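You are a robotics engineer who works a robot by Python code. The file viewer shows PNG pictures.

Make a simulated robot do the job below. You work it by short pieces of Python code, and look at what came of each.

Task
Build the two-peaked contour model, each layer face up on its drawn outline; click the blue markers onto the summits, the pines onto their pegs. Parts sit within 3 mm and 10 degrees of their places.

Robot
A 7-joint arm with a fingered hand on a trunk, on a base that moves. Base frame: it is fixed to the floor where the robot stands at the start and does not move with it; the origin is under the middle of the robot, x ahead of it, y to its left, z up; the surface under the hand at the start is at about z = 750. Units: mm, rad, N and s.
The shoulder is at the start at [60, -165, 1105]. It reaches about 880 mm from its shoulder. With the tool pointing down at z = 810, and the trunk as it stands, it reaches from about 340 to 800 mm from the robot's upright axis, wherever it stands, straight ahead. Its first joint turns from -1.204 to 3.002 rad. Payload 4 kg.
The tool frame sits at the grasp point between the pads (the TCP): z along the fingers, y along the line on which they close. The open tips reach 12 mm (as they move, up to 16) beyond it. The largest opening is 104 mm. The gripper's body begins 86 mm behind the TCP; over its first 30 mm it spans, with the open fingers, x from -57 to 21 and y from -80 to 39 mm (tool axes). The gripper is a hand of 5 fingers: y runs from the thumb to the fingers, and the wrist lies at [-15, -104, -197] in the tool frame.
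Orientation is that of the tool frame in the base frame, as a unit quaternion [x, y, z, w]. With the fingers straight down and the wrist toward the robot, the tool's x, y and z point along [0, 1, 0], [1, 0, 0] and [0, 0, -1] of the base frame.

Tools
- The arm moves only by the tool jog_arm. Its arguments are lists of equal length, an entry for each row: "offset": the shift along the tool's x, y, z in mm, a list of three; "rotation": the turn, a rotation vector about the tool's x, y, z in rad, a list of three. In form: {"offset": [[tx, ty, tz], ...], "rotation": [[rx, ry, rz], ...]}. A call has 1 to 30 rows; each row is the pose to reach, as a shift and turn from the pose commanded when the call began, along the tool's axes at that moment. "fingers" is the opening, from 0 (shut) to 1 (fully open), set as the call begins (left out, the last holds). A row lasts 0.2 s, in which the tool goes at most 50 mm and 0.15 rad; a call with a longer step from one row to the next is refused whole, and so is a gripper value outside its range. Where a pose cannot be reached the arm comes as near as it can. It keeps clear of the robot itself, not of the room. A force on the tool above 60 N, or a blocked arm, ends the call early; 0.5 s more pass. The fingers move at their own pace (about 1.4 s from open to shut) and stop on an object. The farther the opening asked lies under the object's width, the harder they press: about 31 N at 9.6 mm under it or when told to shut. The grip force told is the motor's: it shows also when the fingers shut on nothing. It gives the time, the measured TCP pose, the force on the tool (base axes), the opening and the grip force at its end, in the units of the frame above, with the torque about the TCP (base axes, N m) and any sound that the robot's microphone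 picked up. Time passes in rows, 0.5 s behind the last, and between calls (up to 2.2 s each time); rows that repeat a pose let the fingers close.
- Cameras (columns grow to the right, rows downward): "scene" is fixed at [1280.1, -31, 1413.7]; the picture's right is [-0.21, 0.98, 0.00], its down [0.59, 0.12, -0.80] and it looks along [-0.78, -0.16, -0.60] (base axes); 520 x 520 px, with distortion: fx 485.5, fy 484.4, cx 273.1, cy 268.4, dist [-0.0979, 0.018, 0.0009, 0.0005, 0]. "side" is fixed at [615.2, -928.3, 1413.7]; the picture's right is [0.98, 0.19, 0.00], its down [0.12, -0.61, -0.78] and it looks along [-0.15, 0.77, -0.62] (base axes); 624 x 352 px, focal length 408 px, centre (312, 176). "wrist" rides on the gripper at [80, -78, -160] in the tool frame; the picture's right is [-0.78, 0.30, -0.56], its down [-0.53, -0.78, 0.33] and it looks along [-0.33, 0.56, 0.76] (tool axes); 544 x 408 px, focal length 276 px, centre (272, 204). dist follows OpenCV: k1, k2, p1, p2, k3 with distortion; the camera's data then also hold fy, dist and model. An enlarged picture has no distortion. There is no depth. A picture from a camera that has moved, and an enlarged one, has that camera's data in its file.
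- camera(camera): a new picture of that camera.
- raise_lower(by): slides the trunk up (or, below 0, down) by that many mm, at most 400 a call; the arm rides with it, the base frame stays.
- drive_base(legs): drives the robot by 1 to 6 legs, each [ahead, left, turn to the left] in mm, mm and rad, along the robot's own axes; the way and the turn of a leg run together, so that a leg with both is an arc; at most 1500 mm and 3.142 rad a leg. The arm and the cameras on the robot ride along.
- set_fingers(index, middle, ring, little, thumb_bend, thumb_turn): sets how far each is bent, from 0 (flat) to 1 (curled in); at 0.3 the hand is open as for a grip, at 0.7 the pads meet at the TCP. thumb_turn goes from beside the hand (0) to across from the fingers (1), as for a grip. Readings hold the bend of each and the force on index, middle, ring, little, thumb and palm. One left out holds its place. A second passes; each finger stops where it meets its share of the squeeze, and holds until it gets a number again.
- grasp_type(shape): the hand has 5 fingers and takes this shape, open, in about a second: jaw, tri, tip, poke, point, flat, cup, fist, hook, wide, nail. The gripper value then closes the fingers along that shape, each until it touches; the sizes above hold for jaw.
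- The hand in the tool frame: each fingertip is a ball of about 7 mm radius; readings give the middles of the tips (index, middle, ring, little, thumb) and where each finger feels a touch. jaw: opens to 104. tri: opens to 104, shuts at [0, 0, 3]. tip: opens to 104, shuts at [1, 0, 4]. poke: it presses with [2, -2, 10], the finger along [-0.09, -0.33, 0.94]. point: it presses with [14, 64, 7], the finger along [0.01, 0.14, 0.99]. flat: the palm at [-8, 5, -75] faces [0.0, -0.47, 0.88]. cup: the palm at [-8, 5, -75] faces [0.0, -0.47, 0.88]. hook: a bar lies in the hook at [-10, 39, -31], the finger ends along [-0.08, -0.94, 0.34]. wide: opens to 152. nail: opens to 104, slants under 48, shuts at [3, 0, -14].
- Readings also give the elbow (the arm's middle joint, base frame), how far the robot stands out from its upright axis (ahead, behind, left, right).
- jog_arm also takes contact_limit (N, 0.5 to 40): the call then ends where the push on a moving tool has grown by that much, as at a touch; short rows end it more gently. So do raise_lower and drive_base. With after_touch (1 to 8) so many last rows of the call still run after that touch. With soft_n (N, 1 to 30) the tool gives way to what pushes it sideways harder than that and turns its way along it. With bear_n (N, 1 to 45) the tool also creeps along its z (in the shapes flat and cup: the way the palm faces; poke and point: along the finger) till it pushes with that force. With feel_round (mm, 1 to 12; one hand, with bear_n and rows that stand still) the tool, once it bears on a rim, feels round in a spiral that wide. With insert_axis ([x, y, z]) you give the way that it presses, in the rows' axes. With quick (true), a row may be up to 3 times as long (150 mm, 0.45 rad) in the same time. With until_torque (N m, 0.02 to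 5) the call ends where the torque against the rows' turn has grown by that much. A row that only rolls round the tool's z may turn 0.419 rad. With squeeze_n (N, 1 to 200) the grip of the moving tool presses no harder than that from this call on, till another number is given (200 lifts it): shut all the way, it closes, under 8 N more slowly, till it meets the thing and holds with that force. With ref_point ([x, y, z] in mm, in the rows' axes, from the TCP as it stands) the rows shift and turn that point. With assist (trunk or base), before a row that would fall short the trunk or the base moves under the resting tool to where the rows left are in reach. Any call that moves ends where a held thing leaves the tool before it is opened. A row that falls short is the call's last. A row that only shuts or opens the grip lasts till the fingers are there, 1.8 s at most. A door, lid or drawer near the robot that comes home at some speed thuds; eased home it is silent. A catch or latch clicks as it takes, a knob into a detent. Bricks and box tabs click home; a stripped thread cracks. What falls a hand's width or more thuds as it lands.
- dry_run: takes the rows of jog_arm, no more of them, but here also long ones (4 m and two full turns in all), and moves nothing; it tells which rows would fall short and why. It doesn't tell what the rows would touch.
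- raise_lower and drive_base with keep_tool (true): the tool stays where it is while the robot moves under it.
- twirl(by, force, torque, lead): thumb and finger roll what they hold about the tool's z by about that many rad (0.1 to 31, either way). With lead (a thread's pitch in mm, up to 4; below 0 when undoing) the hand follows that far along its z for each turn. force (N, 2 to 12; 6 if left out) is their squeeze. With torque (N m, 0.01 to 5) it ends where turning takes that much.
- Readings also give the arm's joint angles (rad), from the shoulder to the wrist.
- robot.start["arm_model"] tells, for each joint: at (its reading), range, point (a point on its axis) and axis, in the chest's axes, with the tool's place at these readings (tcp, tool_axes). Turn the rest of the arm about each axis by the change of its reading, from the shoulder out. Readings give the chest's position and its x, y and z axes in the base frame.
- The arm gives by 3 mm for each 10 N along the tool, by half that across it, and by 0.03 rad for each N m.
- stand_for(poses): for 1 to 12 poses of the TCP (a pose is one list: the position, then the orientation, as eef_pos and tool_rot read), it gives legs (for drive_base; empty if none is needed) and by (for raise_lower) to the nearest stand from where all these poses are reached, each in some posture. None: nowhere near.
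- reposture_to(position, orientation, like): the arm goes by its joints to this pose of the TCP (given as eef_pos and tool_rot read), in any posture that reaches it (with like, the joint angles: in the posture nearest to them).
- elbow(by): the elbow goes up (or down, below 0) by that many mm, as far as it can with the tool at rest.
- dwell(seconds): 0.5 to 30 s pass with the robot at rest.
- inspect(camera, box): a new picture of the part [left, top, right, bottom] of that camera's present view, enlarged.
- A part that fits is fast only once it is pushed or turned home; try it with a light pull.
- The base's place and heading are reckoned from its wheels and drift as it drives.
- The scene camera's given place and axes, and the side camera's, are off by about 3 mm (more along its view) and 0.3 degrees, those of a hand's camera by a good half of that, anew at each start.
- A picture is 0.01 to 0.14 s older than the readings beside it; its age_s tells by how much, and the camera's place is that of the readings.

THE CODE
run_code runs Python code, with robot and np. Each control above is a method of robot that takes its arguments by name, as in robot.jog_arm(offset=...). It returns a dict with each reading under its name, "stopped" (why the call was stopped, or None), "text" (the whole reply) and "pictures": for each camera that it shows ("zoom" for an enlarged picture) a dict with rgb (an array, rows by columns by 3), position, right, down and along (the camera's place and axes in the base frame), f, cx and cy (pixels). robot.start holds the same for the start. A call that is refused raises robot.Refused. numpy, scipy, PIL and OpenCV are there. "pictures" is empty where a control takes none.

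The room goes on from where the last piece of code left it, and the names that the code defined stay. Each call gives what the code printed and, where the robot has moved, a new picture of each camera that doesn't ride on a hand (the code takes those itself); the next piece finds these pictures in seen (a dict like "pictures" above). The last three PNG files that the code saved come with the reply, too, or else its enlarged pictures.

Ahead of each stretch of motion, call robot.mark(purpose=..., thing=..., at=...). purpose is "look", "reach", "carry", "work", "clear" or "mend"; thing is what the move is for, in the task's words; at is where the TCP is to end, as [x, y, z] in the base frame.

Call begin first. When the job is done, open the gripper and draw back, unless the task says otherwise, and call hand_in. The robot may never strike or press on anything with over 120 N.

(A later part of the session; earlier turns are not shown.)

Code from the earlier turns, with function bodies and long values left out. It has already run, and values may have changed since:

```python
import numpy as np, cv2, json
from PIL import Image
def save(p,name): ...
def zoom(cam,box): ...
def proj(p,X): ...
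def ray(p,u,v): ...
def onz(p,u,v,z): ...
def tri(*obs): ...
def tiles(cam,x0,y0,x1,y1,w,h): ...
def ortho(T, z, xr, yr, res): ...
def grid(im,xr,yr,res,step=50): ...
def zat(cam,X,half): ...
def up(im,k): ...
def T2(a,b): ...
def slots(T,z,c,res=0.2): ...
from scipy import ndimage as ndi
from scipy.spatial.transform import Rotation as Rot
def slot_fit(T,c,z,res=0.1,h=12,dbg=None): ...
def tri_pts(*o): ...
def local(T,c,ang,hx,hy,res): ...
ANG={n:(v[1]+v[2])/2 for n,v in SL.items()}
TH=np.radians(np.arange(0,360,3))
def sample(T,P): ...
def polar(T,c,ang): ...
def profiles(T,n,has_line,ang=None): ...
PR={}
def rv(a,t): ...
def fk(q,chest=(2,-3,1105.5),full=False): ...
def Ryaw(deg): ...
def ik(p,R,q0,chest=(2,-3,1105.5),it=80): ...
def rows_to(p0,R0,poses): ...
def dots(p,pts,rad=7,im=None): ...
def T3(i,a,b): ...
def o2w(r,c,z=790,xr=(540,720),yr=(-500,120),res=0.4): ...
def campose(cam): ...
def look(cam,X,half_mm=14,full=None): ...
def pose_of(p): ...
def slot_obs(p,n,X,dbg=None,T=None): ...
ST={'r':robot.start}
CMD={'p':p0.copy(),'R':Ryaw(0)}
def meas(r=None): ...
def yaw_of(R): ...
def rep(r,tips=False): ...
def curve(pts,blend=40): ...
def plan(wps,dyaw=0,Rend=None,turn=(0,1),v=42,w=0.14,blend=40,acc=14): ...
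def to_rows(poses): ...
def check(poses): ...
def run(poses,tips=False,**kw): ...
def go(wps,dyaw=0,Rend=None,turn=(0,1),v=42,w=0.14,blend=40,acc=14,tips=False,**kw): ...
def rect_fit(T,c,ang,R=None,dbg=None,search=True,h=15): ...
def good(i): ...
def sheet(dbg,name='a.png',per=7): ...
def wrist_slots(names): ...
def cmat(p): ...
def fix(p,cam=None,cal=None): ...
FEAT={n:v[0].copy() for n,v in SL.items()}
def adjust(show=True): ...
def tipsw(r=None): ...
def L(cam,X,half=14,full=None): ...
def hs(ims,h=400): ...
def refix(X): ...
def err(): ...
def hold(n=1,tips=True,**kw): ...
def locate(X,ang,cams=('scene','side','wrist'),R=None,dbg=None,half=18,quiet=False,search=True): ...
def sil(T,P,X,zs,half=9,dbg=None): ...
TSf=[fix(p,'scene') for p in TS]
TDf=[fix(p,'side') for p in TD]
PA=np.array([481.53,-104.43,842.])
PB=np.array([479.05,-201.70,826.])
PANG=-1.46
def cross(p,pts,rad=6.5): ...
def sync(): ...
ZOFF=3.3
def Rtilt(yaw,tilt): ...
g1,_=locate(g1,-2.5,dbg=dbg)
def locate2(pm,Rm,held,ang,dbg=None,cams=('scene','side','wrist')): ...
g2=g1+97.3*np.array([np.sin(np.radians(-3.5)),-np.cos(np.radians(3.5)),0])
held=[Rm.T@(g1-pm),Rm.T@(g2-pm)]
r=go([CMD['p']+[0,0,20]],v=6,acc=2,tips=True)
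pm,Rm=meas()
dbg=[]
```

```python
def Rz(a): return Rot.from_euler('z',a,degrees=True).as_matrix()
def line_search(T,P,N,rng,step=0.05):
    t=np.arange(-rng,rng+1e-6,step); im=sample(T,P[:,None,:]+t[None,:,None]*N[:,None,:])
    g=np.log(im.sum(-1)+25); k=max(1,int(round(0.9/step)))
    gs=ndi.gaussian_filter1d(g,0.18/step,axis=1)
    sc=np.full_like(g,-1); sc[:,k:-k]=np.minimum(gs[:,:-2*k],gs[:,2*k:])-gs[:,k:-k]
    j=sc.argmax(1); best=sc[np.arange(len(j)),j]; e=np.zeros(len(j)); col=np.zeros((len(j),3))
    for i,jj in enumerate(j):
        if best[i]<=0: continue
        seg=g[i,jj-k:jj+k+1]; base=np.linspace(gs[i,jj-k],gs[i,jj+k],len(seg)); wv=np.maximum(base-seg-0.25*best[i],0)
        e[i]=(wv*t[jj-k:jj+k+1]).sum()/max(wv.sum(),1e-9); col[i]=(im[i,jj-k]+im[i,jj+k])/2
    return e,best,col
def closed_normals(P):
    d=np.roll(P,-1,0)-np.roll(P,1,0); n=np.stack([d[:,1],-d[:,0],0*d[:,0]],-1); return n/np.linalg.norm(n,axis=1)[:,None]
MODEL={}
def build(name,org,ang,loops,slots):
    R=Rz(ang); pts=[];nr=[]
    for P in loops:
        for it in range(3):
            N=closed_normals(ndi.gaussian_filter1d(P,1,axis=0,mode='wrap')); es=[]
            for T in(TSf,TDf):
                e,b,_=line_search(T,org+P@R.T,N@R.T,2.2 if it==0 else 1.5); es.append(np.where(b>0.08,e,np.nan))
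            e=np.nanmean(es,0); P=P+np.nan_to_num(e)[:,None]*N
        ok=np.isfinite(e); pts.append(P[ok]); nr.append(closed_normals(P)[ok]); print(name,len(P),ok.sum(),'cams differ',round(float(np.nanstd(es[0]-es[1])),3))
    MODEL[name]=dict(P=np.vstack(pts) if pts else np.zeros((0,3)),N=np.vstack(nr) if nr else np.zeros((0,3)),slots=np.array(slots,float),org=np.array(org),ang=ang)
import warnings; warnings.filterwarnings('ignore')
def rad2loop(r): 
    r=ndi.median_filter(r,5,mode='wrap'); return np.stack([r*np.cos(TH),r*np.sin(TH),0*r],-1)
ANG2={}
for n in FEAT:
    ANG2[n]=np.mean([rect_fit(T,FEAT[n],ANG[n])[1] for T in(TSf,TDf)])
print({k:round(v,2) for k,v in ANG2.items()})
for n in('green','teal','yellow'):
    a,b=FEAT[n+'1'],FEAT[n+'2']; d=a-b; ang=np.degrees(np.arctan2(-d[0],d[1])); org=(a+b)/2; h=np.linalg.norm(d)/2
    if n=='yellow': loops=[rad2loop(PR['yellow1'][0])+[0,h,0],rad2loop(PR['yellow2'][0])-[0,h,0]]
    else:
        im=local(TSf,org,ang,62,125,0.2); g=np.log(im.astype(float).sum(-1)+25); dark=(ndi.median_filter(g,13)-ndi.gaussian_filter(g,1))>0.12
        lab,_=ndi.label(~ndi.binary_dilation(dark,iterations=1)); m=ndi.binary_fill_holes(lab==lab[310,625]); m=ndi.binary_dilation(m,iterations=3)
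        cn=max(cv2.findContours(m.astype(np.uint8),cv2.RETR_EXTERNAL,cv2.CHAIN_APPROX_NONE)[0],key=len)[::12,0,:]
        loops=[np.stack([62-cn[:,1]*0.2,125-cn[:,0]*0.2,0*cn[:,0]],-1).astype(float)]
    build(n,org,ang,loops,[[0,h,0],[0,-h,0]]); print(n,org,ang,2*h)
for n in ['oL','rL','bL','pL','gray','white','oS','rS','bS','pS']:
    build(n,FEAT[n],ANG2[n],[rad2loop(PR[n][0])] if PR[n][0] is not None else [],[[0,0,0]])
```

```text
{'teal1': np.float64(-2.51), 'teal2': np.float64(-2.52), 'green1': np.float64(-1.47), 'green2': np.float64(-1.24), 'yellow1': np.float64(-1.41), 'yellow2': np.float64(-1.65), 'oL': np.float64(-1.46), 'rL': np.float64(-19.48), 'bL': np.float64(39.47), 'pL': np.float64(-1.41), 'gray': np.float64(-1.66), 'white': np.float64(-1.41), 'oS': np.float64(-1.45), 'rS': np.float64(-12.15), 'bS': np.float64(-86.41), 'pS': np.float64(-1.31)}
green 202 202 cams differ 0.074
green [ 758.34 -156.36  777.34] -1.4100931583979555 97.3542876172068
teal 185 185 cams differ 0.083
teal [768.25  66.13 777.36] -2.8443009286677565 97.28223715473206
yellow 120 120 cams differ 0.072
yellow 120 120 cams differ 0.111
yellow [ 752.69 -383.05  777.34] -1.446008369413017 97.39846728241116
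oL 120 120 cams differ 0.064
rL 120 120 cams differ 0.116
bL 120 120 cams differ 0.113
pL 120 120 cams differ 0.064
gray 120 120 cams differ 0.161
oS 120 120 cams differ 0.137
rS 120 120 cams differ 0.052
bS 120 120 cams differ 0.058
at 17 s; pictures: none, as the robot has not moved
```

```python
SB=[];SN=[]
for sgn in(1,-1):
    for y in np.arange(-5.6,5.7,0.8): SB.append((sgn*3.5,y,0));SN.append((sgn,0,0))
    for x in np.arange(-2.7,2.8,0.6): SB.append((x,sgn*6.5,0));SN.append((0,sgn,0))
SB=np.array(SB);SN=np.array(SN,float)
def edge_search(T,P,N,rng=1.5):
    t=np.arange(rng,-rng,-0.05); im=sample(T,P[:,None,:]+t[None,:,None]*N[:,None,:]); ref=np.median(im[:,:5],1)
    d=np.linalg.norm(im-ref[:,None],axis=-1); e=np.full(len(P),np.nan)
    for k in range(len(P)):
        j=np.argmax(d[k]>max(20,0.14*np.linalg.norm(ref[k])))
        if j==0: continue
        top=d[k,j:j+12].max(); j=np.argmax(d[k]>top/2)
        if j==0 or im[k,min(j+5,len(t)-1)].sum()>ref[k].sum(): continue
        e[k]=t[j-1]-0.05*(top/2-d[k,j-1])/(d[k,j]-d[k,j-1])
    return e,ref
def chroma(c): c=np.asarray(c,float)+8; return c/c.sum(-1,keepdims=True)
def piece_views(name,c,R,cams):
    M=MODEL[name]; w=campose('wrist') if 'wrist' in cams else None; V={}
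    for cam in cams:
        f=w if cam=='wrist' else None
        if len(M['slots'])==2: zs=[L(cam,c+R@np.array([0,y,0]),52,f) for y in(-58,58)]+[L(cam,c+R@s,20,f) for s in M['slots'] if cam=='wrist']
        else: zs=[L(cam,c,(np.linalg.norm(M['P'],axis=1).max() if len(M['P']) else 12)+5,f)]
        zs=[z for z in zs if z is not None]
        if zs: V[cam]=zs
    return V
def track(name,c,R,V,rngs=(5,3,2,1.5,1.5),prior=(5,0.15),show='t.png',quiet=False):
    M=MODEL[name]; c=np.array(c,float); R=np.array(R); c0,R0_=c.copy(),R.copy()
    Ps=np.vstack([SB*[1+0.1/3.5,1+0.1/6.5,1]+s for s in M['slots']]); Ns=np.vstack([SN for s in M['slots']])
    ref=chroma(np.median(sample(TSf,(M['org']+(Ps+Ns*1.5)@Rz(M['ang']).T)[None])[0],0))
    for it,rng in enumerate(rngs):
        rows=[];es=[];tag=[];marks={}
        for cam,T in V.items():
            sets=[]
            if len(M['P']):
                P=c+M['P']@R.T;N=M['N']@R.T; e,b,col=line_search(T,P,N,rng)
                ok=(b>0.10)&(np.linalg.norm(chroma(col)-ref,axis=1)<0.13); sets.append((P[ok],N[ok],e[ok]))
            if rng<=2 or not len(M['P']):
                P=c+Ps@R.T;N=Ns@R.T; e,col=edge_search(T,P,N,min(rng,2.8))
                ok=np.isfinite(e)&(np.linalg.norm(chroma(col)-ref,axis=1)<0.13); sets.append((P[ok],N[ok],e[ok]))
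            P=np.vstack([s[0] for s in sets]);N=np.vstack([s[1] for s in sets]);e=np.concatenate([s[2] for s in sets])
            if not len(P): continue
            d=P-T[0]['position']; nz=R[:,2]
            G=N-nz[None]*((d*N).sum(1)/(d@nz))[:,None]
            rows.append(np.c_[G,np.cross(P-c,G)]); es.append(e); tag+=[cam]*len(e); marks[cam]=P+e[:,None]*N
        A=np.vstack(rows);e=np.concatenate(es);tag=np.array(tag); wt=np.where(tag=='wrist',WW[0],1.0)
        dp=np.r_[c-c0,Rot.from_matrix(R@R0_.T).as_rotvec()]; ps=np.array([prior[0]]*3+[prior[1]]*3)
        fs=max(0.12,rng/5) if rng>1.5 else 0.12
        x=np.zeros(6)
        for k in range(25):
            r_=A@x-e; wv=wt/(1+(r_/(fs*(3 if k<8 else 1)))**2)/0.3**2
            x=np.linalg.solve(A.T@(A*wv[:,None])+np.diag(1/ps**2),A.T@(wv*e)-dp/ps**2)
        c=c+x[:3]; R=Rot.from_rotvec(x[3:]).as_matrix()@R
    r_=A@x-e; inl=abs(r_)<0.3
    info={cam:(int((inl&(tag==cam)).sum()),int((tag==cam).sum()),round(float(np.sqrt(np.mean(r_[inl&(tag==cam)]**2))),2)) for cam in V if (inl&(tag==cam)).any()}
    yaw=np.degrees(np.arctan2(R[1,0],R[0,0]))
    if not quiet: print(name,'at',c,'yaw %.2f'%yaw,'normal(deg)',np.degrees(R[:2,2]),'moved',c-c0,info)
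    if show:
        ims=[]
        for cam,T in V.items():
            for z in T[:2]:
                im=z['rgb'].copy()
                for u,v in proj(z,c+np.vstack([M['P'],Ps])@R.T): cv2.circle(im,(int((u-.5)*16),int((v-.5)*16)),14,(255,0,255),-1,cv2.LINE_AA,4)
                ims.append(im)
        Image.fromarray(hs(ims,380) if len(ims)<=3 else np.vstack([cv2.resize(hs(x,380),(1560,380)) for x in(ims[0::2],ims[1::2])])).save(show)
    return c,R
WW=[0.3]
c=np.array([770.3,-154.5,797]); V=piece_views('green',c,Rz(-4.4),('scene','side','wrist'))
c,R=track('green',c,Rz(-4.4),{k:V[k] for k in('scene','side')},show=None)
c,R=track('green',c,R,V)
```

```text
green at [ 770.36 -154.79  796.97] yaw -4.37 normal(deg) [-0.05 -0.27] moved [ 0.06 -0.29 -0.03] {'scene': (186, 187, 0.06), 'side': (221, 222, 0.08)}
green at [ 770.35 -154.77  796.93] yaw -4.35 normal(deg) [-0.03 -0.26] moved [-0.02  0.02 -0.04] {'scene': (187, 188, 0.07), 'side': (221, 223, 0.08), 'wrist': (144, 202, 0.17)}
at 17 s; pictures: t.png
```

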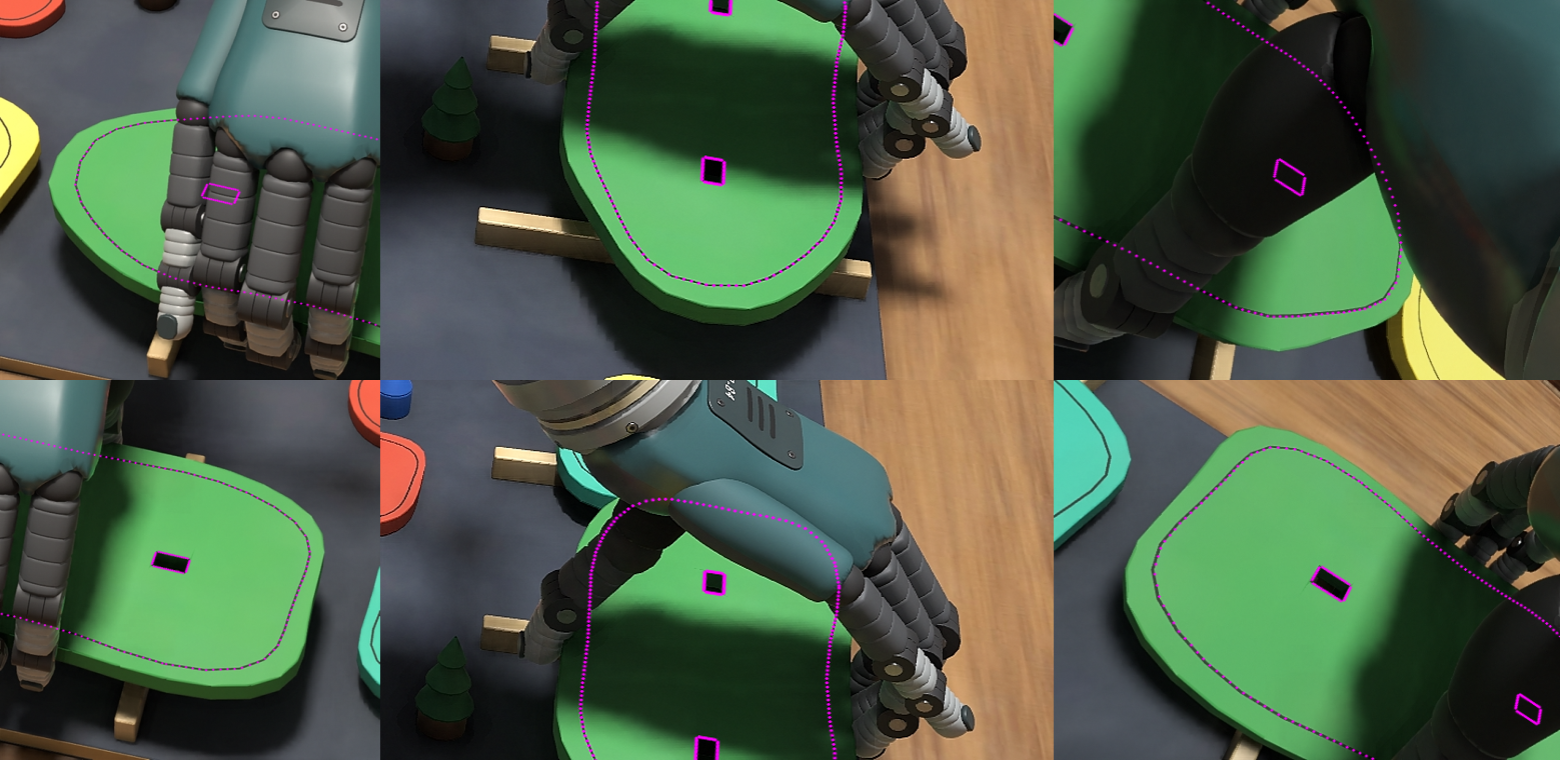

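```python
OFF=np.array([0,0,ZOFF])     # robot frame minus camera frame
H={}
def note_held(name,c,R):
    pm,Rm=meas(); H.update(name=name,c=Rm.T@(c+OFF-pm),R=Rm.T@R,cw=c.copy(),Rw=R.copy())
def held_now():
    pm,Rm=meas(); return pm+Rm@H['c']-OFF,Rm@H['R']
def tcp_for(cg,Rg):
    """commanded TCP pose that brings the held piece to (cg,Rg), by a move relative to the present command"""
    pm,Rm=meas(); c,R=held_now(); D=Rg@R.T
    return CMD['p']+(cg+OFF+D@(pm-c-OFF)-pm), D@CMD['R']
def see_held(cams=('scene','side','wrist'),rngs=(5,3,2,1.5,1.5),show='t.png',**kw):
    c,R=held_now(); V=piece_views(H['name'],c,R,cams); H['V']=V
    c,R=track(H['name'],c,R,V,rngs,show=show,**kw); note_held(H['name'],c,R); return c,R
def slot_errors(posts):
    c,R=H['cw'],H['Rw']; out=[]
    for s,P in zip(MODEL[H['name']]['slots'],posts):
        b=c+R@(s-[0,0,8]); e=Rz(PANG).T@(b-P); out.append(e); print('   slot underside minus post shoulder',e)
    print('   yaw error %.2f'%((np.degrees(np.arctan2(R[1,0],R[0,0]))-H.get('ang',PANG)+180)%360-180)); return out
MID=(PA+PB)/2; BASEZ=773.4
note_held('green',c,R); H['ang']=PANG
pg,Rg=tcp_for(np.array([MID[0],MID[1],866]),Rz(PANG))
go([[CMD['p'][0]-5,CMD['p'][1],pg[2]+12],pg+[0,0,12],pg],Rend=Rg,turn=(0.1,0.8),blend=[55,11],v=28,acc=6,tips=True)
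c,R=see_held(); slot_errors([PA,PB])
```

```text
t 20.6 pos [ 490.2 -151.2  860.2] yaw 0.42 z-axis [0.0679, -0.0054] cmd-meas [1.09 2.47 2.35] F [-1.1, 0.2, -0.7] w 98.7 g 12.5 stop None
    {'touch': [[6.9, 35.4, 3.4], [-11.5, 34.7, 2.6], [-27.7, 34.9, 1.1], None, [2.8, -64.9, -10.3]], "joints allow a turn about the tool's z of": [1.745, -4.014]}
    tips [[5.4, 40.4, 4.2], [-11.3, 39.3, 3.6], [-28.6, 38.6, 1.6], [-42.8, 63.4, -23.3], [2.8, -73.4, -5.4]] ff [3.4, 4.5, 4.5, 0.0, 12.2, 0.0] q [1.004, 1.021, -1.122, 2.269, 0.663, -1.424, 1.154]
green at [ 478.23 -153.33  864.87] yaw -1.86 normal(deg) [-0.13 -0.2 ] moved [ 0.03  1.09 -1.19] {'scene': (195, 195, 0.08), 'side': (223, 227, 0.08), 'wrist': (113, 190, 0.22)}
   slot underside minus post shoulder [-1.7  -0.26 15.04]
   slot underside minus post shoulder [-2.37 -0.31 30.7 ]
   yaw error -0.40
at 21 s; pictures: scene, side, t.png
```

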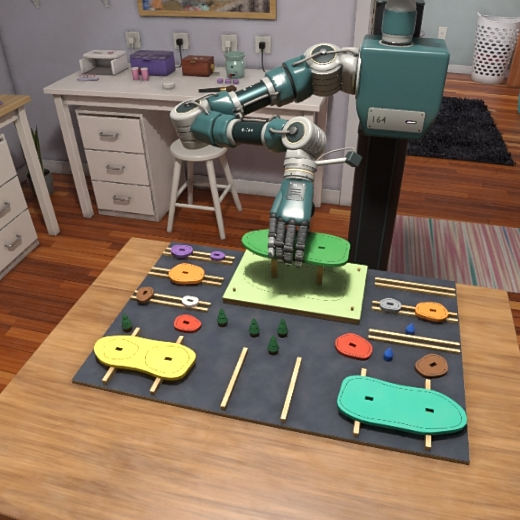

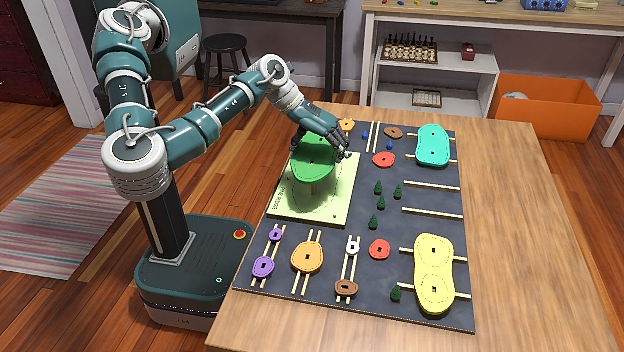

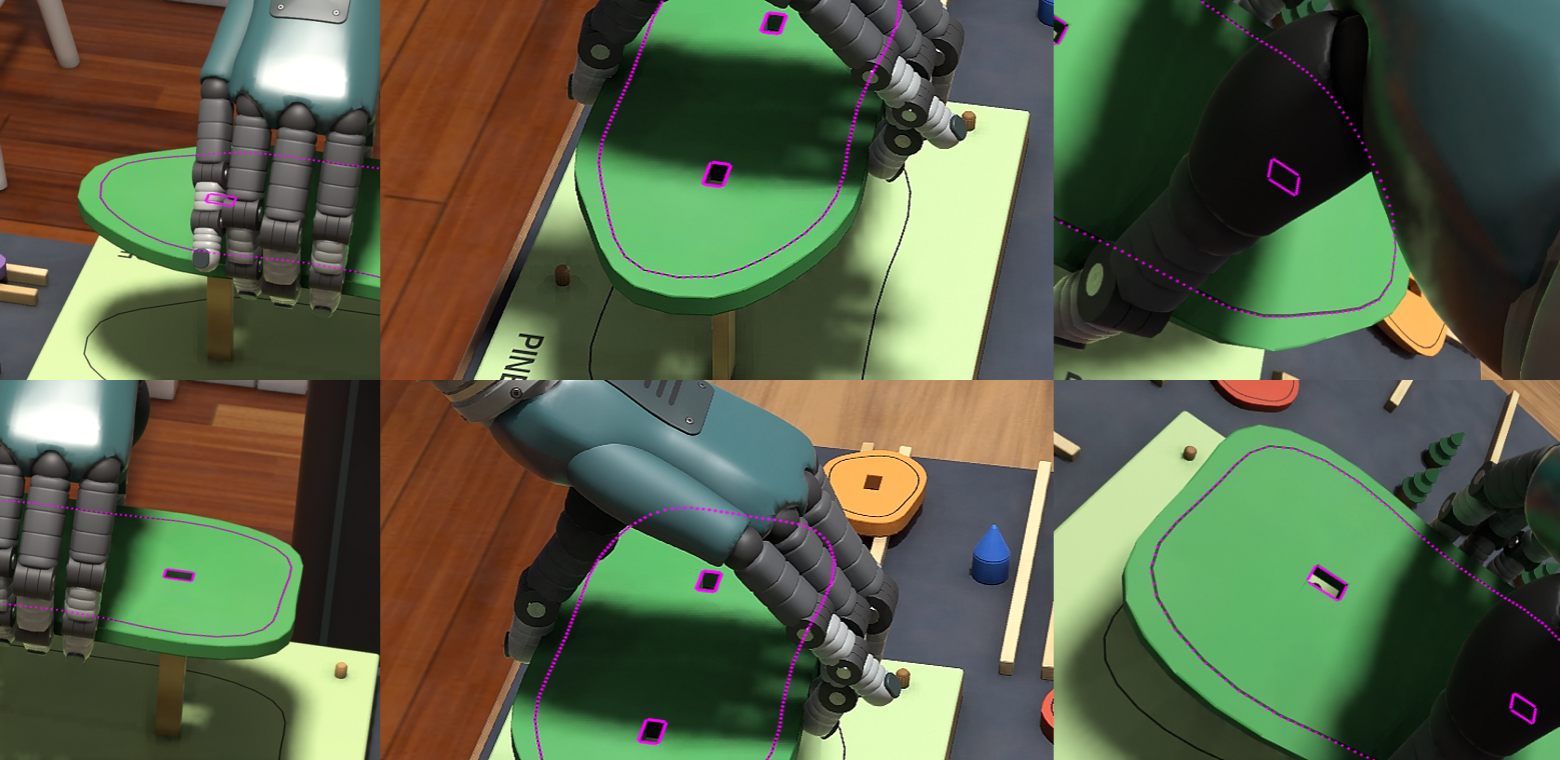

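```python
def line_poses(steps):
    """steps: list of (p,R,n rows) from the present command"""
    p,R=CMD['p'],CMD['R']; out=[]
    for pg,Rg,n in steps:
        rv_=Rot.from_matrix(R.T@Rg).as_rotvec()
        for k in range(1,n+1): out.append((p+(pg-p)*k/n,R@Rot.from_rotvec(rv_*k/n).as_matrix()))
        p,R=np.array(pg),Rg
    return out
def run(poses,tips=False,**kw):
    assert len(poses)<=30,len(poses)
    o,r=to_rows(poses); e=CMD['p']-meas()[0]; start=(CMD['p'].copy(),CMD['R'].copy())
    res=robot.jog_arm(offset=o,rotation=r,**kw)
    CMD['p'],CMD['R']=np.array(poses[-1][0],float),poses[-1][1]
    if res['stopped'] or 'bear_n' in kw or 'soft_n' in kw:
        CMD['p']=meas(res)[0]+e
        if res['stopped'] and 'in row' in res['stopped']:
            k=int(res['stopped'].split('in row')[1].split(':')[0]); CMD['R']=poses[min(k,len(poses))-1][1]
    return rep(res,tips)
def rep(r,tips=False):
    ST['r']=r; p,R=meas(r)
    print('t',r['time_s'],'pos',p,'yaw %.2f'%yaw_of(R),'zax',np.round(np.degrees(R[:2,2]),2).tolist(),'cmd-meas',CMD['p']-p,'F',r['force'],r.get('mean force',''),'T',r['torque'],'w',r['width'],'g',r['gripper_force'],'stop',r['stopped'])
    for k,v in r.items():
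        if k not in robot.start and k not in('mean force','touch') and not k.startswith('joints allow') and not k.startswith('stopped in'): print('   **',k,v)
    if tips: print('    tips',r['fingertips'],'ff',r['finger forces'],'touch',r.get('touch'))
    return r
pg,Rg=tcp_for(np.array([MID[0],MID[1],852]),Rz(PANG))
run(line_poses([(np.r_[pg[:2],CMD['p'][2]-2],Rg,2),(pg,Rg,3)]),contact_limit=3)
c,R=see_held(rngs=(3,2,1.5,1.5),show=None); slot_errors([PA,PB])
Image.fromarray(hs([H['V']['wrist'][-2]['rgb'],H['V']['scene'][1]['rgb']])).save('a.png')
```

```text
t 22.1 pos [ 493.7 -148.1  846.5] yaw 0.92 zax [4.14, -0.7] cmd-meas [-0.38 -0.31  3.14] F [0.8, 0.2, -0.9]  T [0.02, 0.02, 0.0] w 98.7 g 12.3 stop None
green at [ 480.4  -152.82  852.56] yaw -1.33 normal(deg) [-0.19  0.22] moved [-1.31 -2.55  1.42] {'scene': (194, 196, 0.08), 'side': (224, 228, 0.09), 'wrist': (9, 123, 0.22)}
   slot underside minus post shoulder [0.02 0.25 2.38]
   slot underside minus post shoulder [ 0.24  0.2  18.74]
   yaw error 0.13
at 22 s; pictures: scene, side, a.png
```

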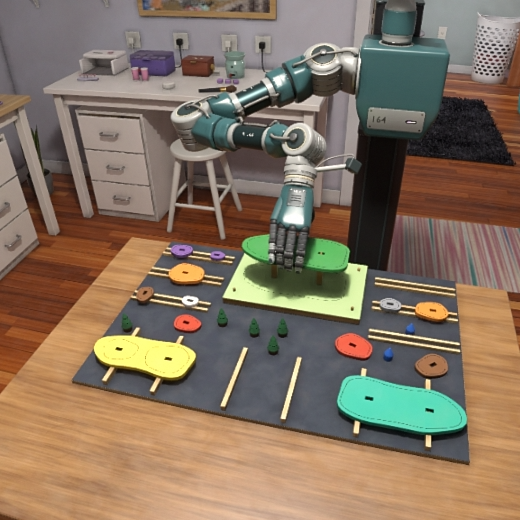

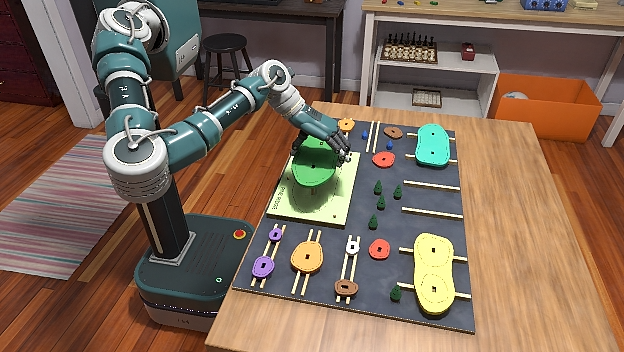

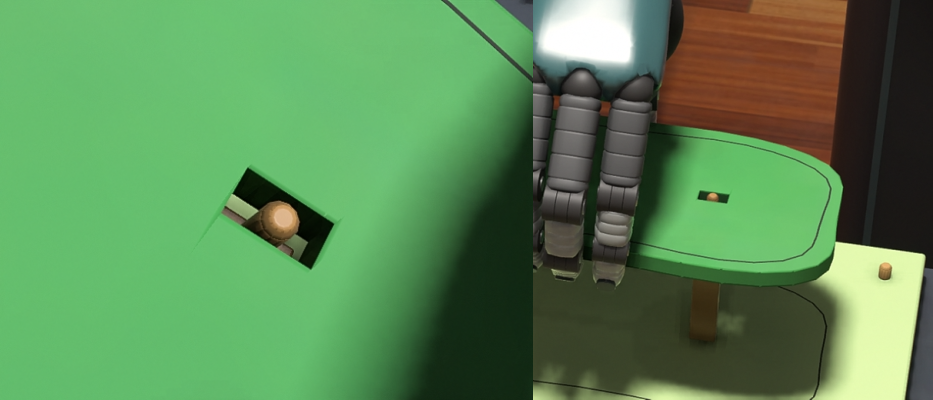

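```python
def run(poses,tips=False,**kw):
    assert len(poses)<=30,len(poses)
    o,r=to_rows(poses); e=CMD['p']-meas()[0]; allp=[(CMD['p'].copy(),CMD['R'].copy())]+list(poses)
    res=robot.jog_arm(offset=o,rotation=r,**kw)
    CMD['p'],CMD['R']=np.array(poses[-1][0],float),poses[-1][1]
    s=res['stopped']
    if s or 'bear_n' in kw or 'soft_n' in kw:
        CMD['p']=meas(res)[0]+e
        if s and 'in row' in s:
            k=min(int(s.split('in row')[1].split(':')[0]),len(poses)); CMD['R']=allp[k][1]
            if "on the row's line" in s:
                a,b=allp[k-1][0],allp[k][0]; d=(b-a)/max(np.linalg.norm(b-a),1e-9); CMD['p']=a+d*((CMD['p']-a)@d)
            elif 'now the measured' in s: CMD['p'],CMD['R']=meas(res)
    return rep(res,tips)
p=CMD['p']+[-0.1,-0.2,0]
run(line_poses([(p+[0,0,-2],CMD['R'],1),(p+[0,0,-24],CMD['R'],7),(p+[0,0,-66],CMD['R'],9)]),contact_limit=3,tips=True)
c,R=see_held(cams=('scene','side')); slot_errors([PA,PB])
```

```text
t 26.3 pos [ 494.  -149.8  783.4] yaw 0.92 zax [4.14, -0.7] cmd-meas [-0.78  1.19  3.14] F [0.6, 1.2, -0.1]  T [-0.01, -0.05, -0.02] w 98.7 g 12.4 stop stopped in row 17: the force on the tool changed by as much as was asked; the commanded pose now lies on the row's line, as far along as the tool got
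    tips [[6.2, 39.5, 4.5], [-11.7, 38.7, 2.7], [-28.6, 38.6, 1.6], [-42.8, 63.4, -23.3], [2.8, -73.4, -5.4]] ff [3.7, 5.3, 4.4, 0.0, 12.5, 0.0] touch [[6.9, 35.6, 3.7], [-11.1, 35.2, 4.2], [-28.0, 34.9, 0.6], None, [2.2, -64.3, -10.4]]
green at [ 480.4  -153.13  788.16] yaw -1.44 normal(deg) [-0.36  0.15] moved [-0.3   1.39 -1.3 ] {'scene': (175, 175, 0.1), 'side': (161, 169, 0.1)}
   slot underside minus post shoulder [  0.15  -0.05 -61.96]
   slot underside minus post shoulder [  0.18  -0.1  -45.72]
   yaw error 0.02
at 26 s; pictures: scene, side, t.png
```

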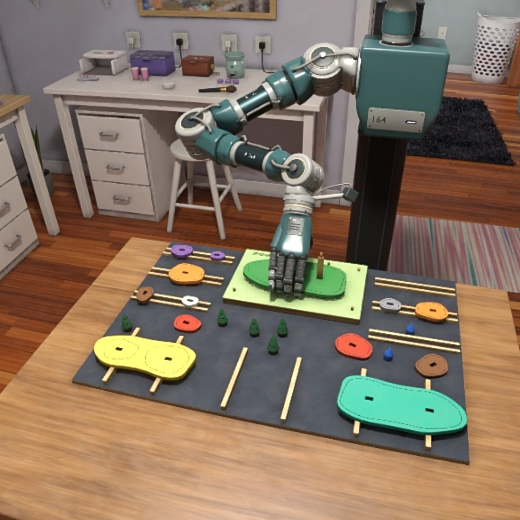

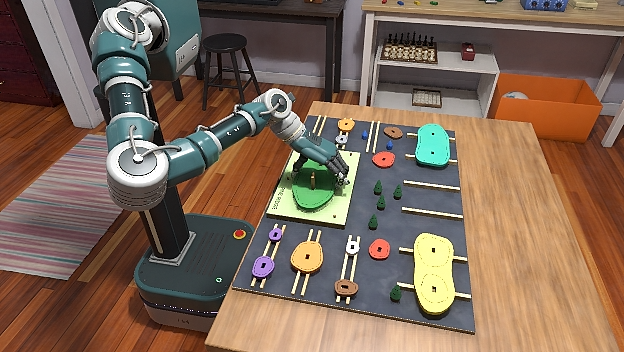

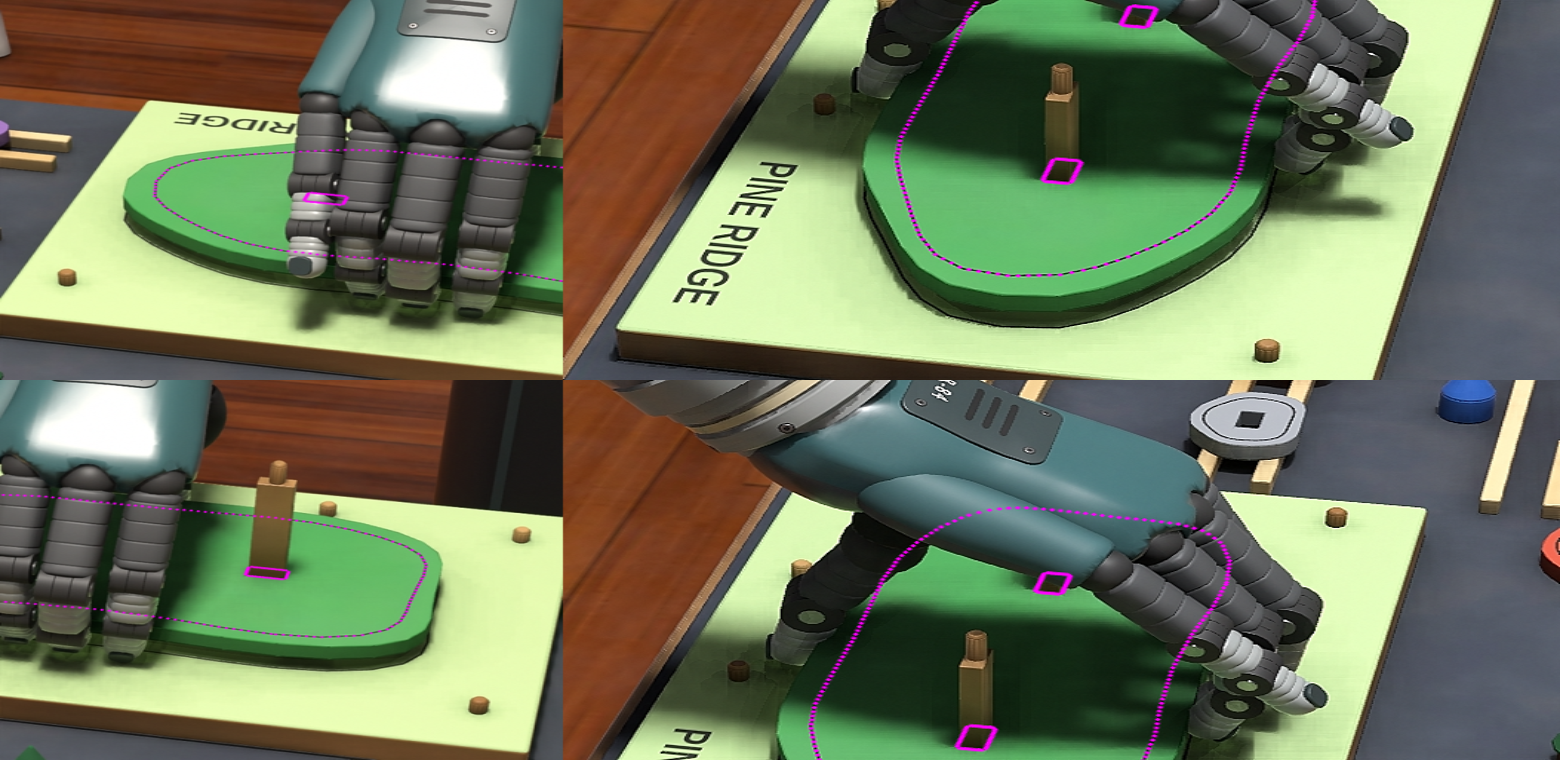

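```python
def seq_check(poses):
    o,r=to_rows(poses); return robot.dry_run(offset=o,rotation=r)['text'].split('\n')[0]
tc=MODEL['teal']['org']; ta=MODEL['teal']['ang']
teal_tcp=tc+Rz(ta)@np.array([-40-8.5-1.5+66.6,3,0]); teal_tcp[2]=780.7-2.8; print(teal_tcp)
Rt=Rtilt(ta,-7)
seq=[(CMD['p']+[0,0,100],CMD['R']),(teal_tcp+[0,0,60],Rt),(teal_tcp,Rt),(teal_tcp+[0,0,100],Rt)]
end=np.array([455,-156,885])
for k in range(1,13): seq.append((teal_tcp+[0,0,100]+(end-teal_tcp-[0,0,100])*min(1,k/10),Rtilt(ta+181.4*k/12,-7)))
seq+=[(end-[0,0,45],seq[-1][1]),(end-[0,0,90],seq[-1][1])]
print(seq_check(seq))
```

```text
[784.98  68.3  777.9 ]
every row is in reach
at 26 s; pictures: scene, side
```

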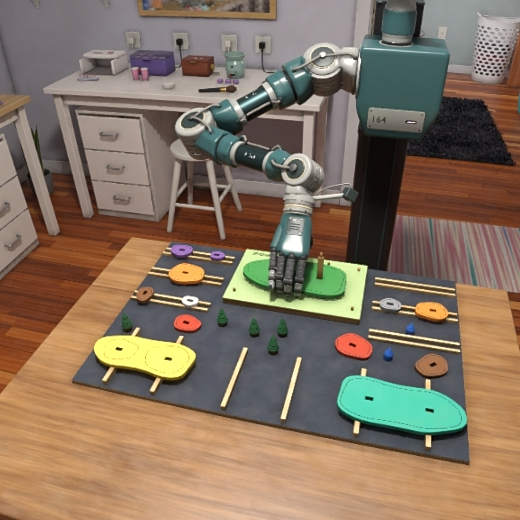

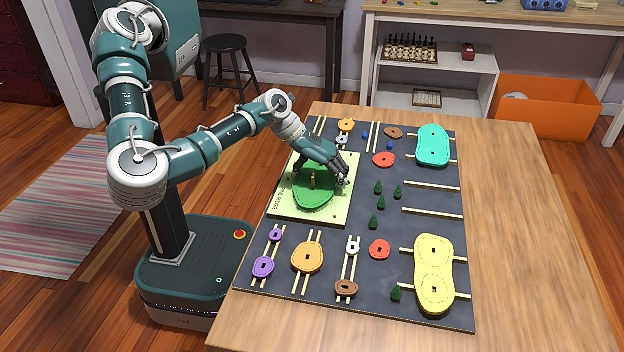

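```python
# from here on the commanded pose is kept in the fixed cameras' frame; readings are about 1 mm noisy
CMD['p']=np.array([CMD['p'][0]+0.45,CMD['p'][1]-1.1,781.9]); RB=np.array([0,0,1.1]); OFF=np.zeros(3)
def run(poses,tips=False,**kw):
    assert len(poses)<=30,len(poses)
    o,r=to_rows(poses); allp=[(CMD['p'].copy(),CMD['R'].copy())]+list(poses)
    res=robot.jog_arm(offset=o,rotation=r,**kw)
    CMD['p'],CMD['R']=np.array(poses[-1][0],float),poses[-1][1]
    s=res['stopped']; ST['unsure']=False
    if s or 'bear_n' in kw or 'soft_n' in kw:
        CMD['p']=meas(res)[0]-RB; ST['unsure']=True
        if s and 'in row' in s:
            k=min(int(s.split('in row')[1].split(':')[0]),len(poses)); CMD['R']=allp[k][1]
            if "on the row's line" in s:
                a,b=allp[k-1][0],allp[k][0]; d=(b-a)/max(np.linalg.norm(b-a),1e-9); CMD['p']=a+d*((CMD['p']-a)@d)
            elif 'now the measured' in s: CMD['R']=meas(res)[1]
    return rep(res,tips)
def note_held(name,c,R):
    H.update(name=name,c=CMD['R'].T@(c-CMD['p']),R=CMD['R'].T@R,cw=c.copy(),Rw=R.copy())
def held_now(): return CMD['p']+CMD['R']@H['c'],CMD['R']@H['R']
def tcp_for(cg,Rg):
    c,R=held_now(); D=Rg@R.T
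    return cg+D@(CMD['p']-c), D@CMD['R']
def see_held(cams=('scene','side'),rngs=(5,3,2,1.5,1.5),show='t.png',fixz=False,**kw):
    c0,R=held_now(); V=piece_views(H['name'],c0,R,cams); H['V']=V
    c,R=track(H['name'],c0,R,V,rngs,show=show,**kw)
    if fixz: CMD['p'][2]+=c[2]-c0[2]
    note_held(H['name'],c,R); return c,R
robot.mark(purpose='clear',thing='green layer',at=[494,-150,884])
hold(1,fingers=0.87)
teal_tcp[2]=777.35-2.8
robot.mark(purpose='reach',thing='teal layer',at=teal_tcp.round().tolist())
go([CMD['p']+[0,0,108],teal_tcp+[-20,-10,105],teal_tcp+[0,0,40]],Rend=Rt,turn=(0.2,0.9),blend=[22,60],v=42,acc=12,tips=True,fingers=0.84)
c=np.array([MID[0],MID[1],781.4]); c,R=track('green',c,Rz(PANG),piece_views('green',c,Rz(PANG),('scene','side')))
```

```text
t 28.6 pos [ 493.9 -149.8  783.7] yaw 0.92 zax [3.97, -0.7] cmd-meas [-0.23  0.09 -1.8 ] F [-0.1, 0.6, 0.2] [-0.06, 0.06, 0.06] T [0.04, 0.03, -0.02] w 133.6 g 0.0 stop None
    tips [[6.8, 74.0, -6.3], [-10.7, 72.8, -5.9], [-28.0, 74.6, -9.0], [-43.7, 70.6, -28.6], [0.6, -74.1, -7.0]] ff [0.0, 0.0, 0.1, 0.0, 0.2, 0.0] touch None
t 32.9 pos [785.4  68.3 816.5] yaw -2.84 zax [7.03, -0.42] cmd-meas [-0.42  0.   -1.95] F [-0.6, 1.0, -0.5]  T [-0.02, -0.05, 0.01] w 126.8 g 0.1 stop None
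    tips [[6.5, 70.2, -3.9], [-11.5, 71.2, -3.3], [-28.5, 72.2, -6.6], [-42.9, 67.9, -27.2], [1.3, -71.5, -4.8]] ff [0.0, 0.0, 0.0, 0.0, 0.0, 0.0] touch None
green at [ 479.92 -152.89  781.  ] yaw -1.35 normal(deg) [-0.05 -0.  ] moved [-0.37  0.18 -0.4 ] {'scene': (256, 263, 0.11), 'side': (245, 271, 0.09)}
at 33 s; pictures: scene, side, t.png
```

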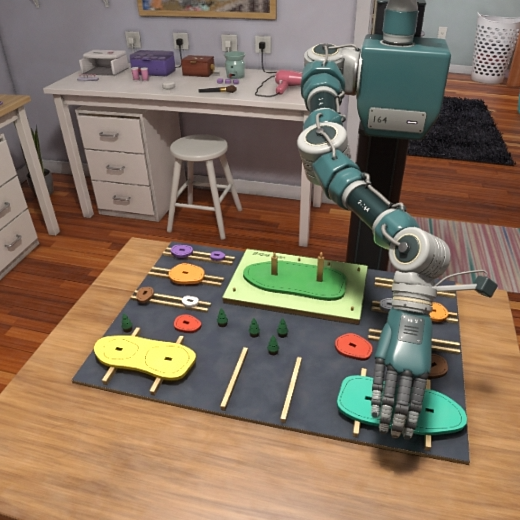

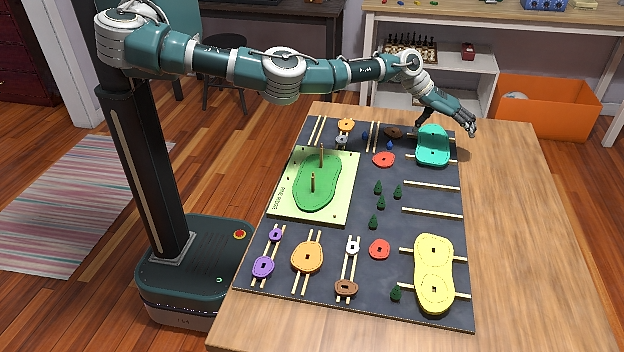

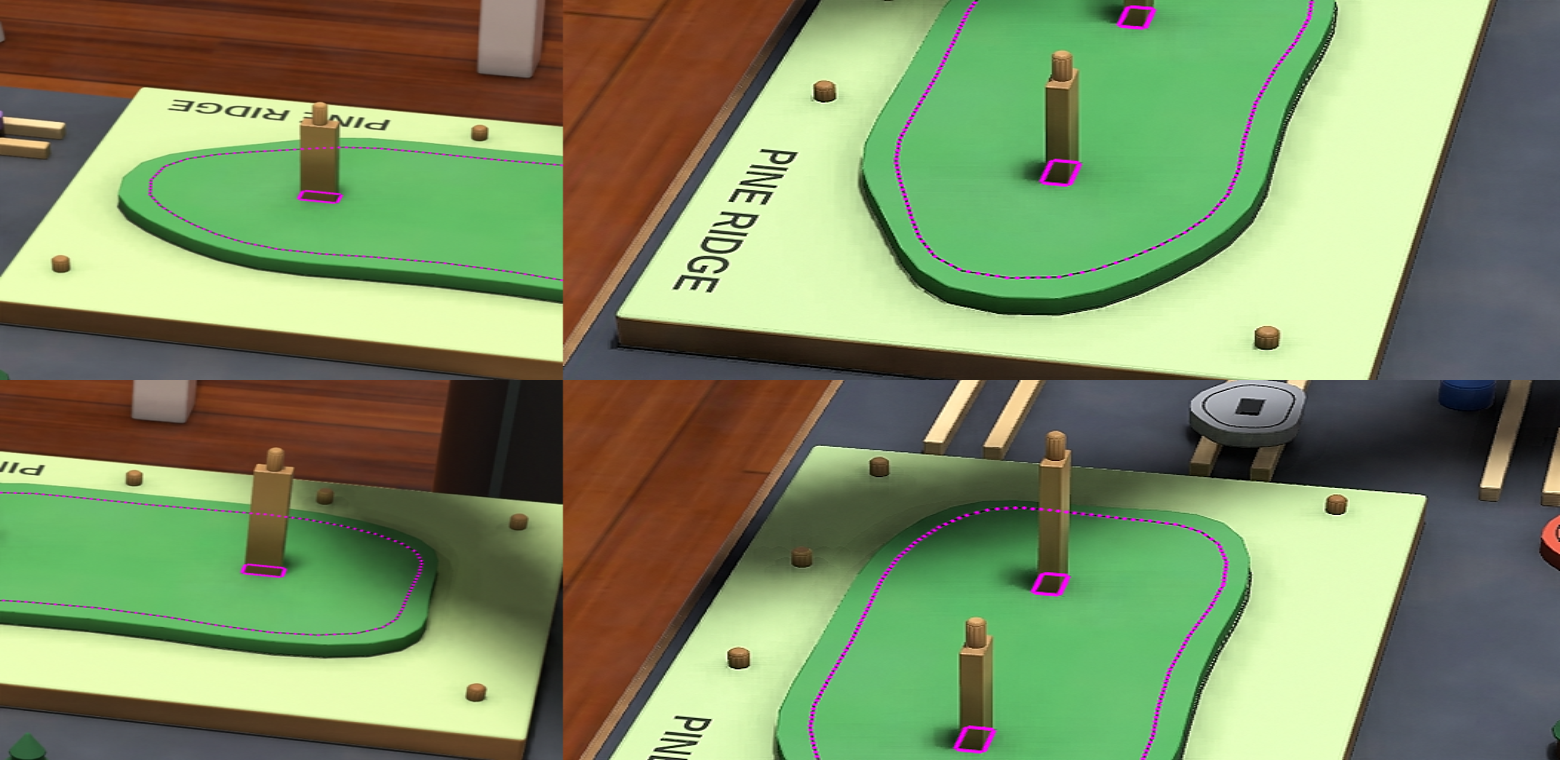

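```python
go([teal_tcp+[-0.5,0,0]],v=16,acc=7,fingers=0.78,tips=True)
r=rep(robot.set_fingers(index=0.65,middle=0.65,ring=0.65),True); print(r['bend'])
c,R=track('teal',tc+[-4,0,0],Rz(ta),piece_views('teal',tc,Rz(ta),('scene','side')),rngs=(7,5,3,2,1.5,1.5)); note_held('teal',c,R)
```

```text
t 34.4 pos [785.3  67.4 775.5] yaw -2.83 zax [7.02, -0.58] cmd-meas [-0.82  0.9  -0.95] F [-1.2, 0.0, -0.6]  T [-0.02, 0.0, -0.01] w 116.9 g 0.0 stop None
    tips [[6.3, 65.6, -1.3], [-10.8, 66.3, -0.6], [-27.7, 67.0, -4.2], [-43.3, 63.6, -23.3], [0.6, -67.2, -2.7]] ff [0.1, 0.0, 0.0, 0.1, 0.0, 0.0] touch None
t 35.7 pos [785.2  67.8 775.6] yaw -2.83 zax [7.02, -0.58] cmd-meas [-0.72  0.5  -1.05] F [0.2, 0.7, 0.5] [-0.03, 0.25, 0.05] T [-0.02, 0.01, 0.0] w 88.1 g 0.1 stop None
    tips [[8.2, 35.7, 5.4], [-11.9, 36.2, 6.3], [-29.0, 32.9, 1.2], [-43.6, 64.3, -24.3], [0.6, -67.2, -2.7]] ff [0.0, 0.0, 0.5, 0.0, 0.1, 0.1] touch [None, None, [-28.3, 27.8, 0.8], None, None]
[0.47, 0.46, 0.5, 0.22, 0.09, 0.98]
teal at [768.73  66.43 777.32] yaw -3.70 normal(deg) [-0.03 -0.01] moved [ 4.47  0.3  -0.04] {'scene': (141, 168, 0.08), 'side': (238, 246, 0.09)}
at 36 s; pictures: scene, side, t.png
```

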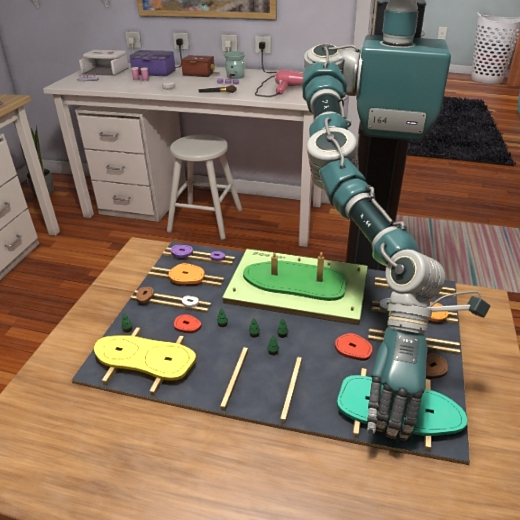

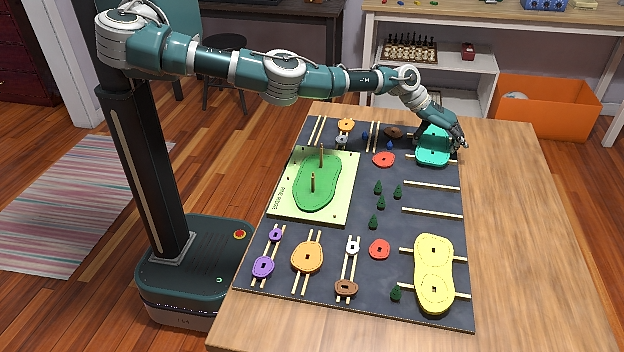

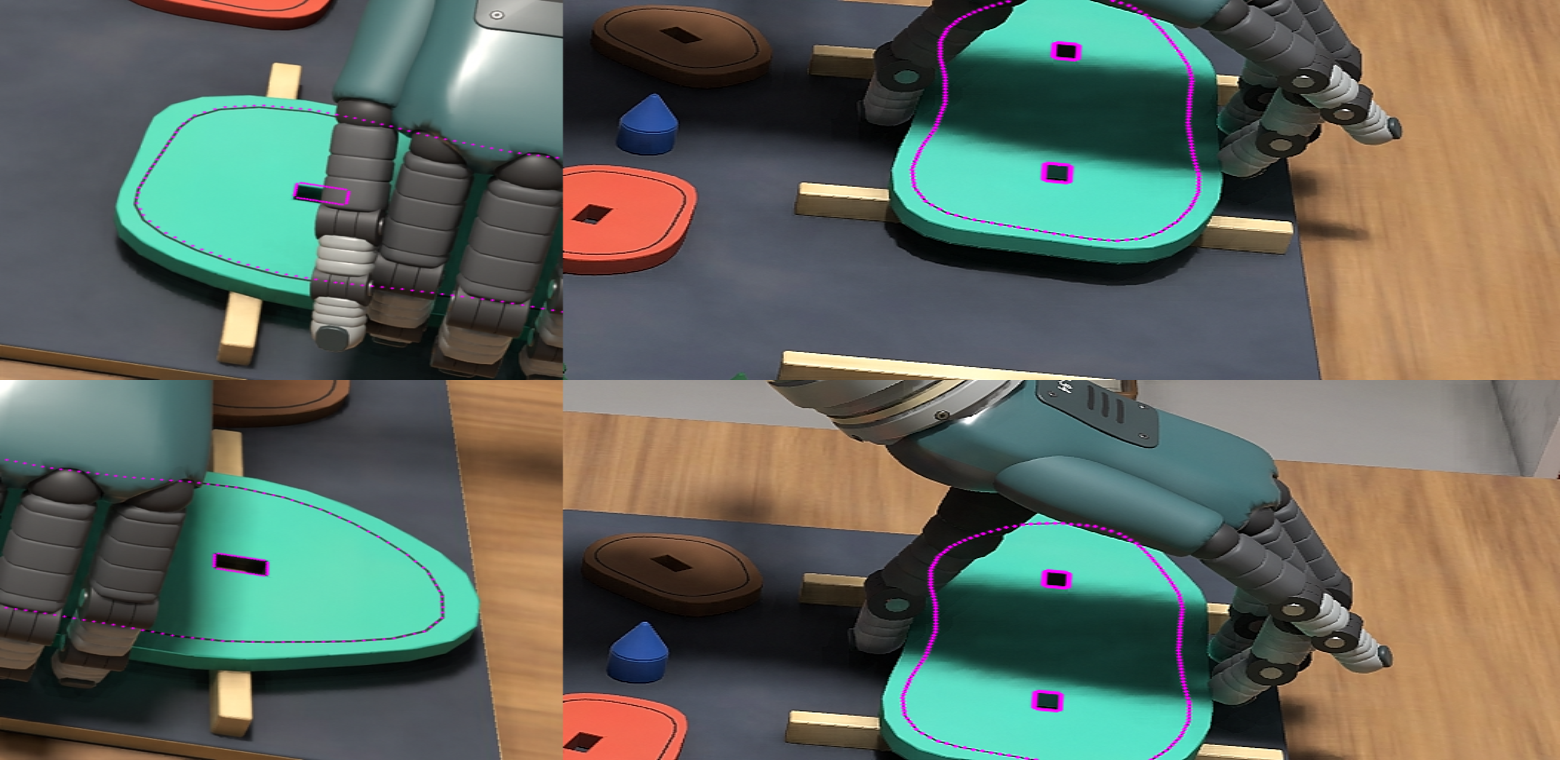

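```python
r=rep(robot.dwell(seconds=0.5),True); print(r['bend'])
c,R=track('teal',tc+[-4,0,0],Rz(ta),piece_views('teal',tc,Rz(ta),('scene','side')),rngs=(7,5,3,2,1.5,1.5)); note_held('teal',c,R)
```

```text
t 36.3 pos [785.5  67.9 776. ] yaw -2.83 zax [7.11, -0.5] cmd-meas [-1.02  0.4  -1.45] F [1.6, 0.1, 0.4] [0.7, 0.32, 0.12] T [0.0, -0.06, -0.01] w 82.2 g 7.8 stop None
    tips [[7.2, 25.9, 5.8], [-12.3, 24.5, 5.9], [-29.4, 24.5, 2.7], [-43.6, 64.3, -24.3], [1.6, -70.3, -4.0]] ff [2.8, 3.0, 2.6, 0.0, 7.2, 0.0] touch [[6.6, 20.8, 5.8], [-10.8, 20.0, 4.9], [-29.2, 20.0, 1.2], None, [2.5, -63.4, -11.0]]
[0.54, 0.55, 0.56, 0.22, 0.04, 0.98]
teal at [764.65  67.45 777.46] yaw -5.54 normal(deg) [ 0.04 -0.03] moved [0.4  1.32 0.1 ] {'scene': (193, 193, 0.06), 'side': (241, 245, 0.1)}
at 36 s; pictures: scene, side, t.png
```

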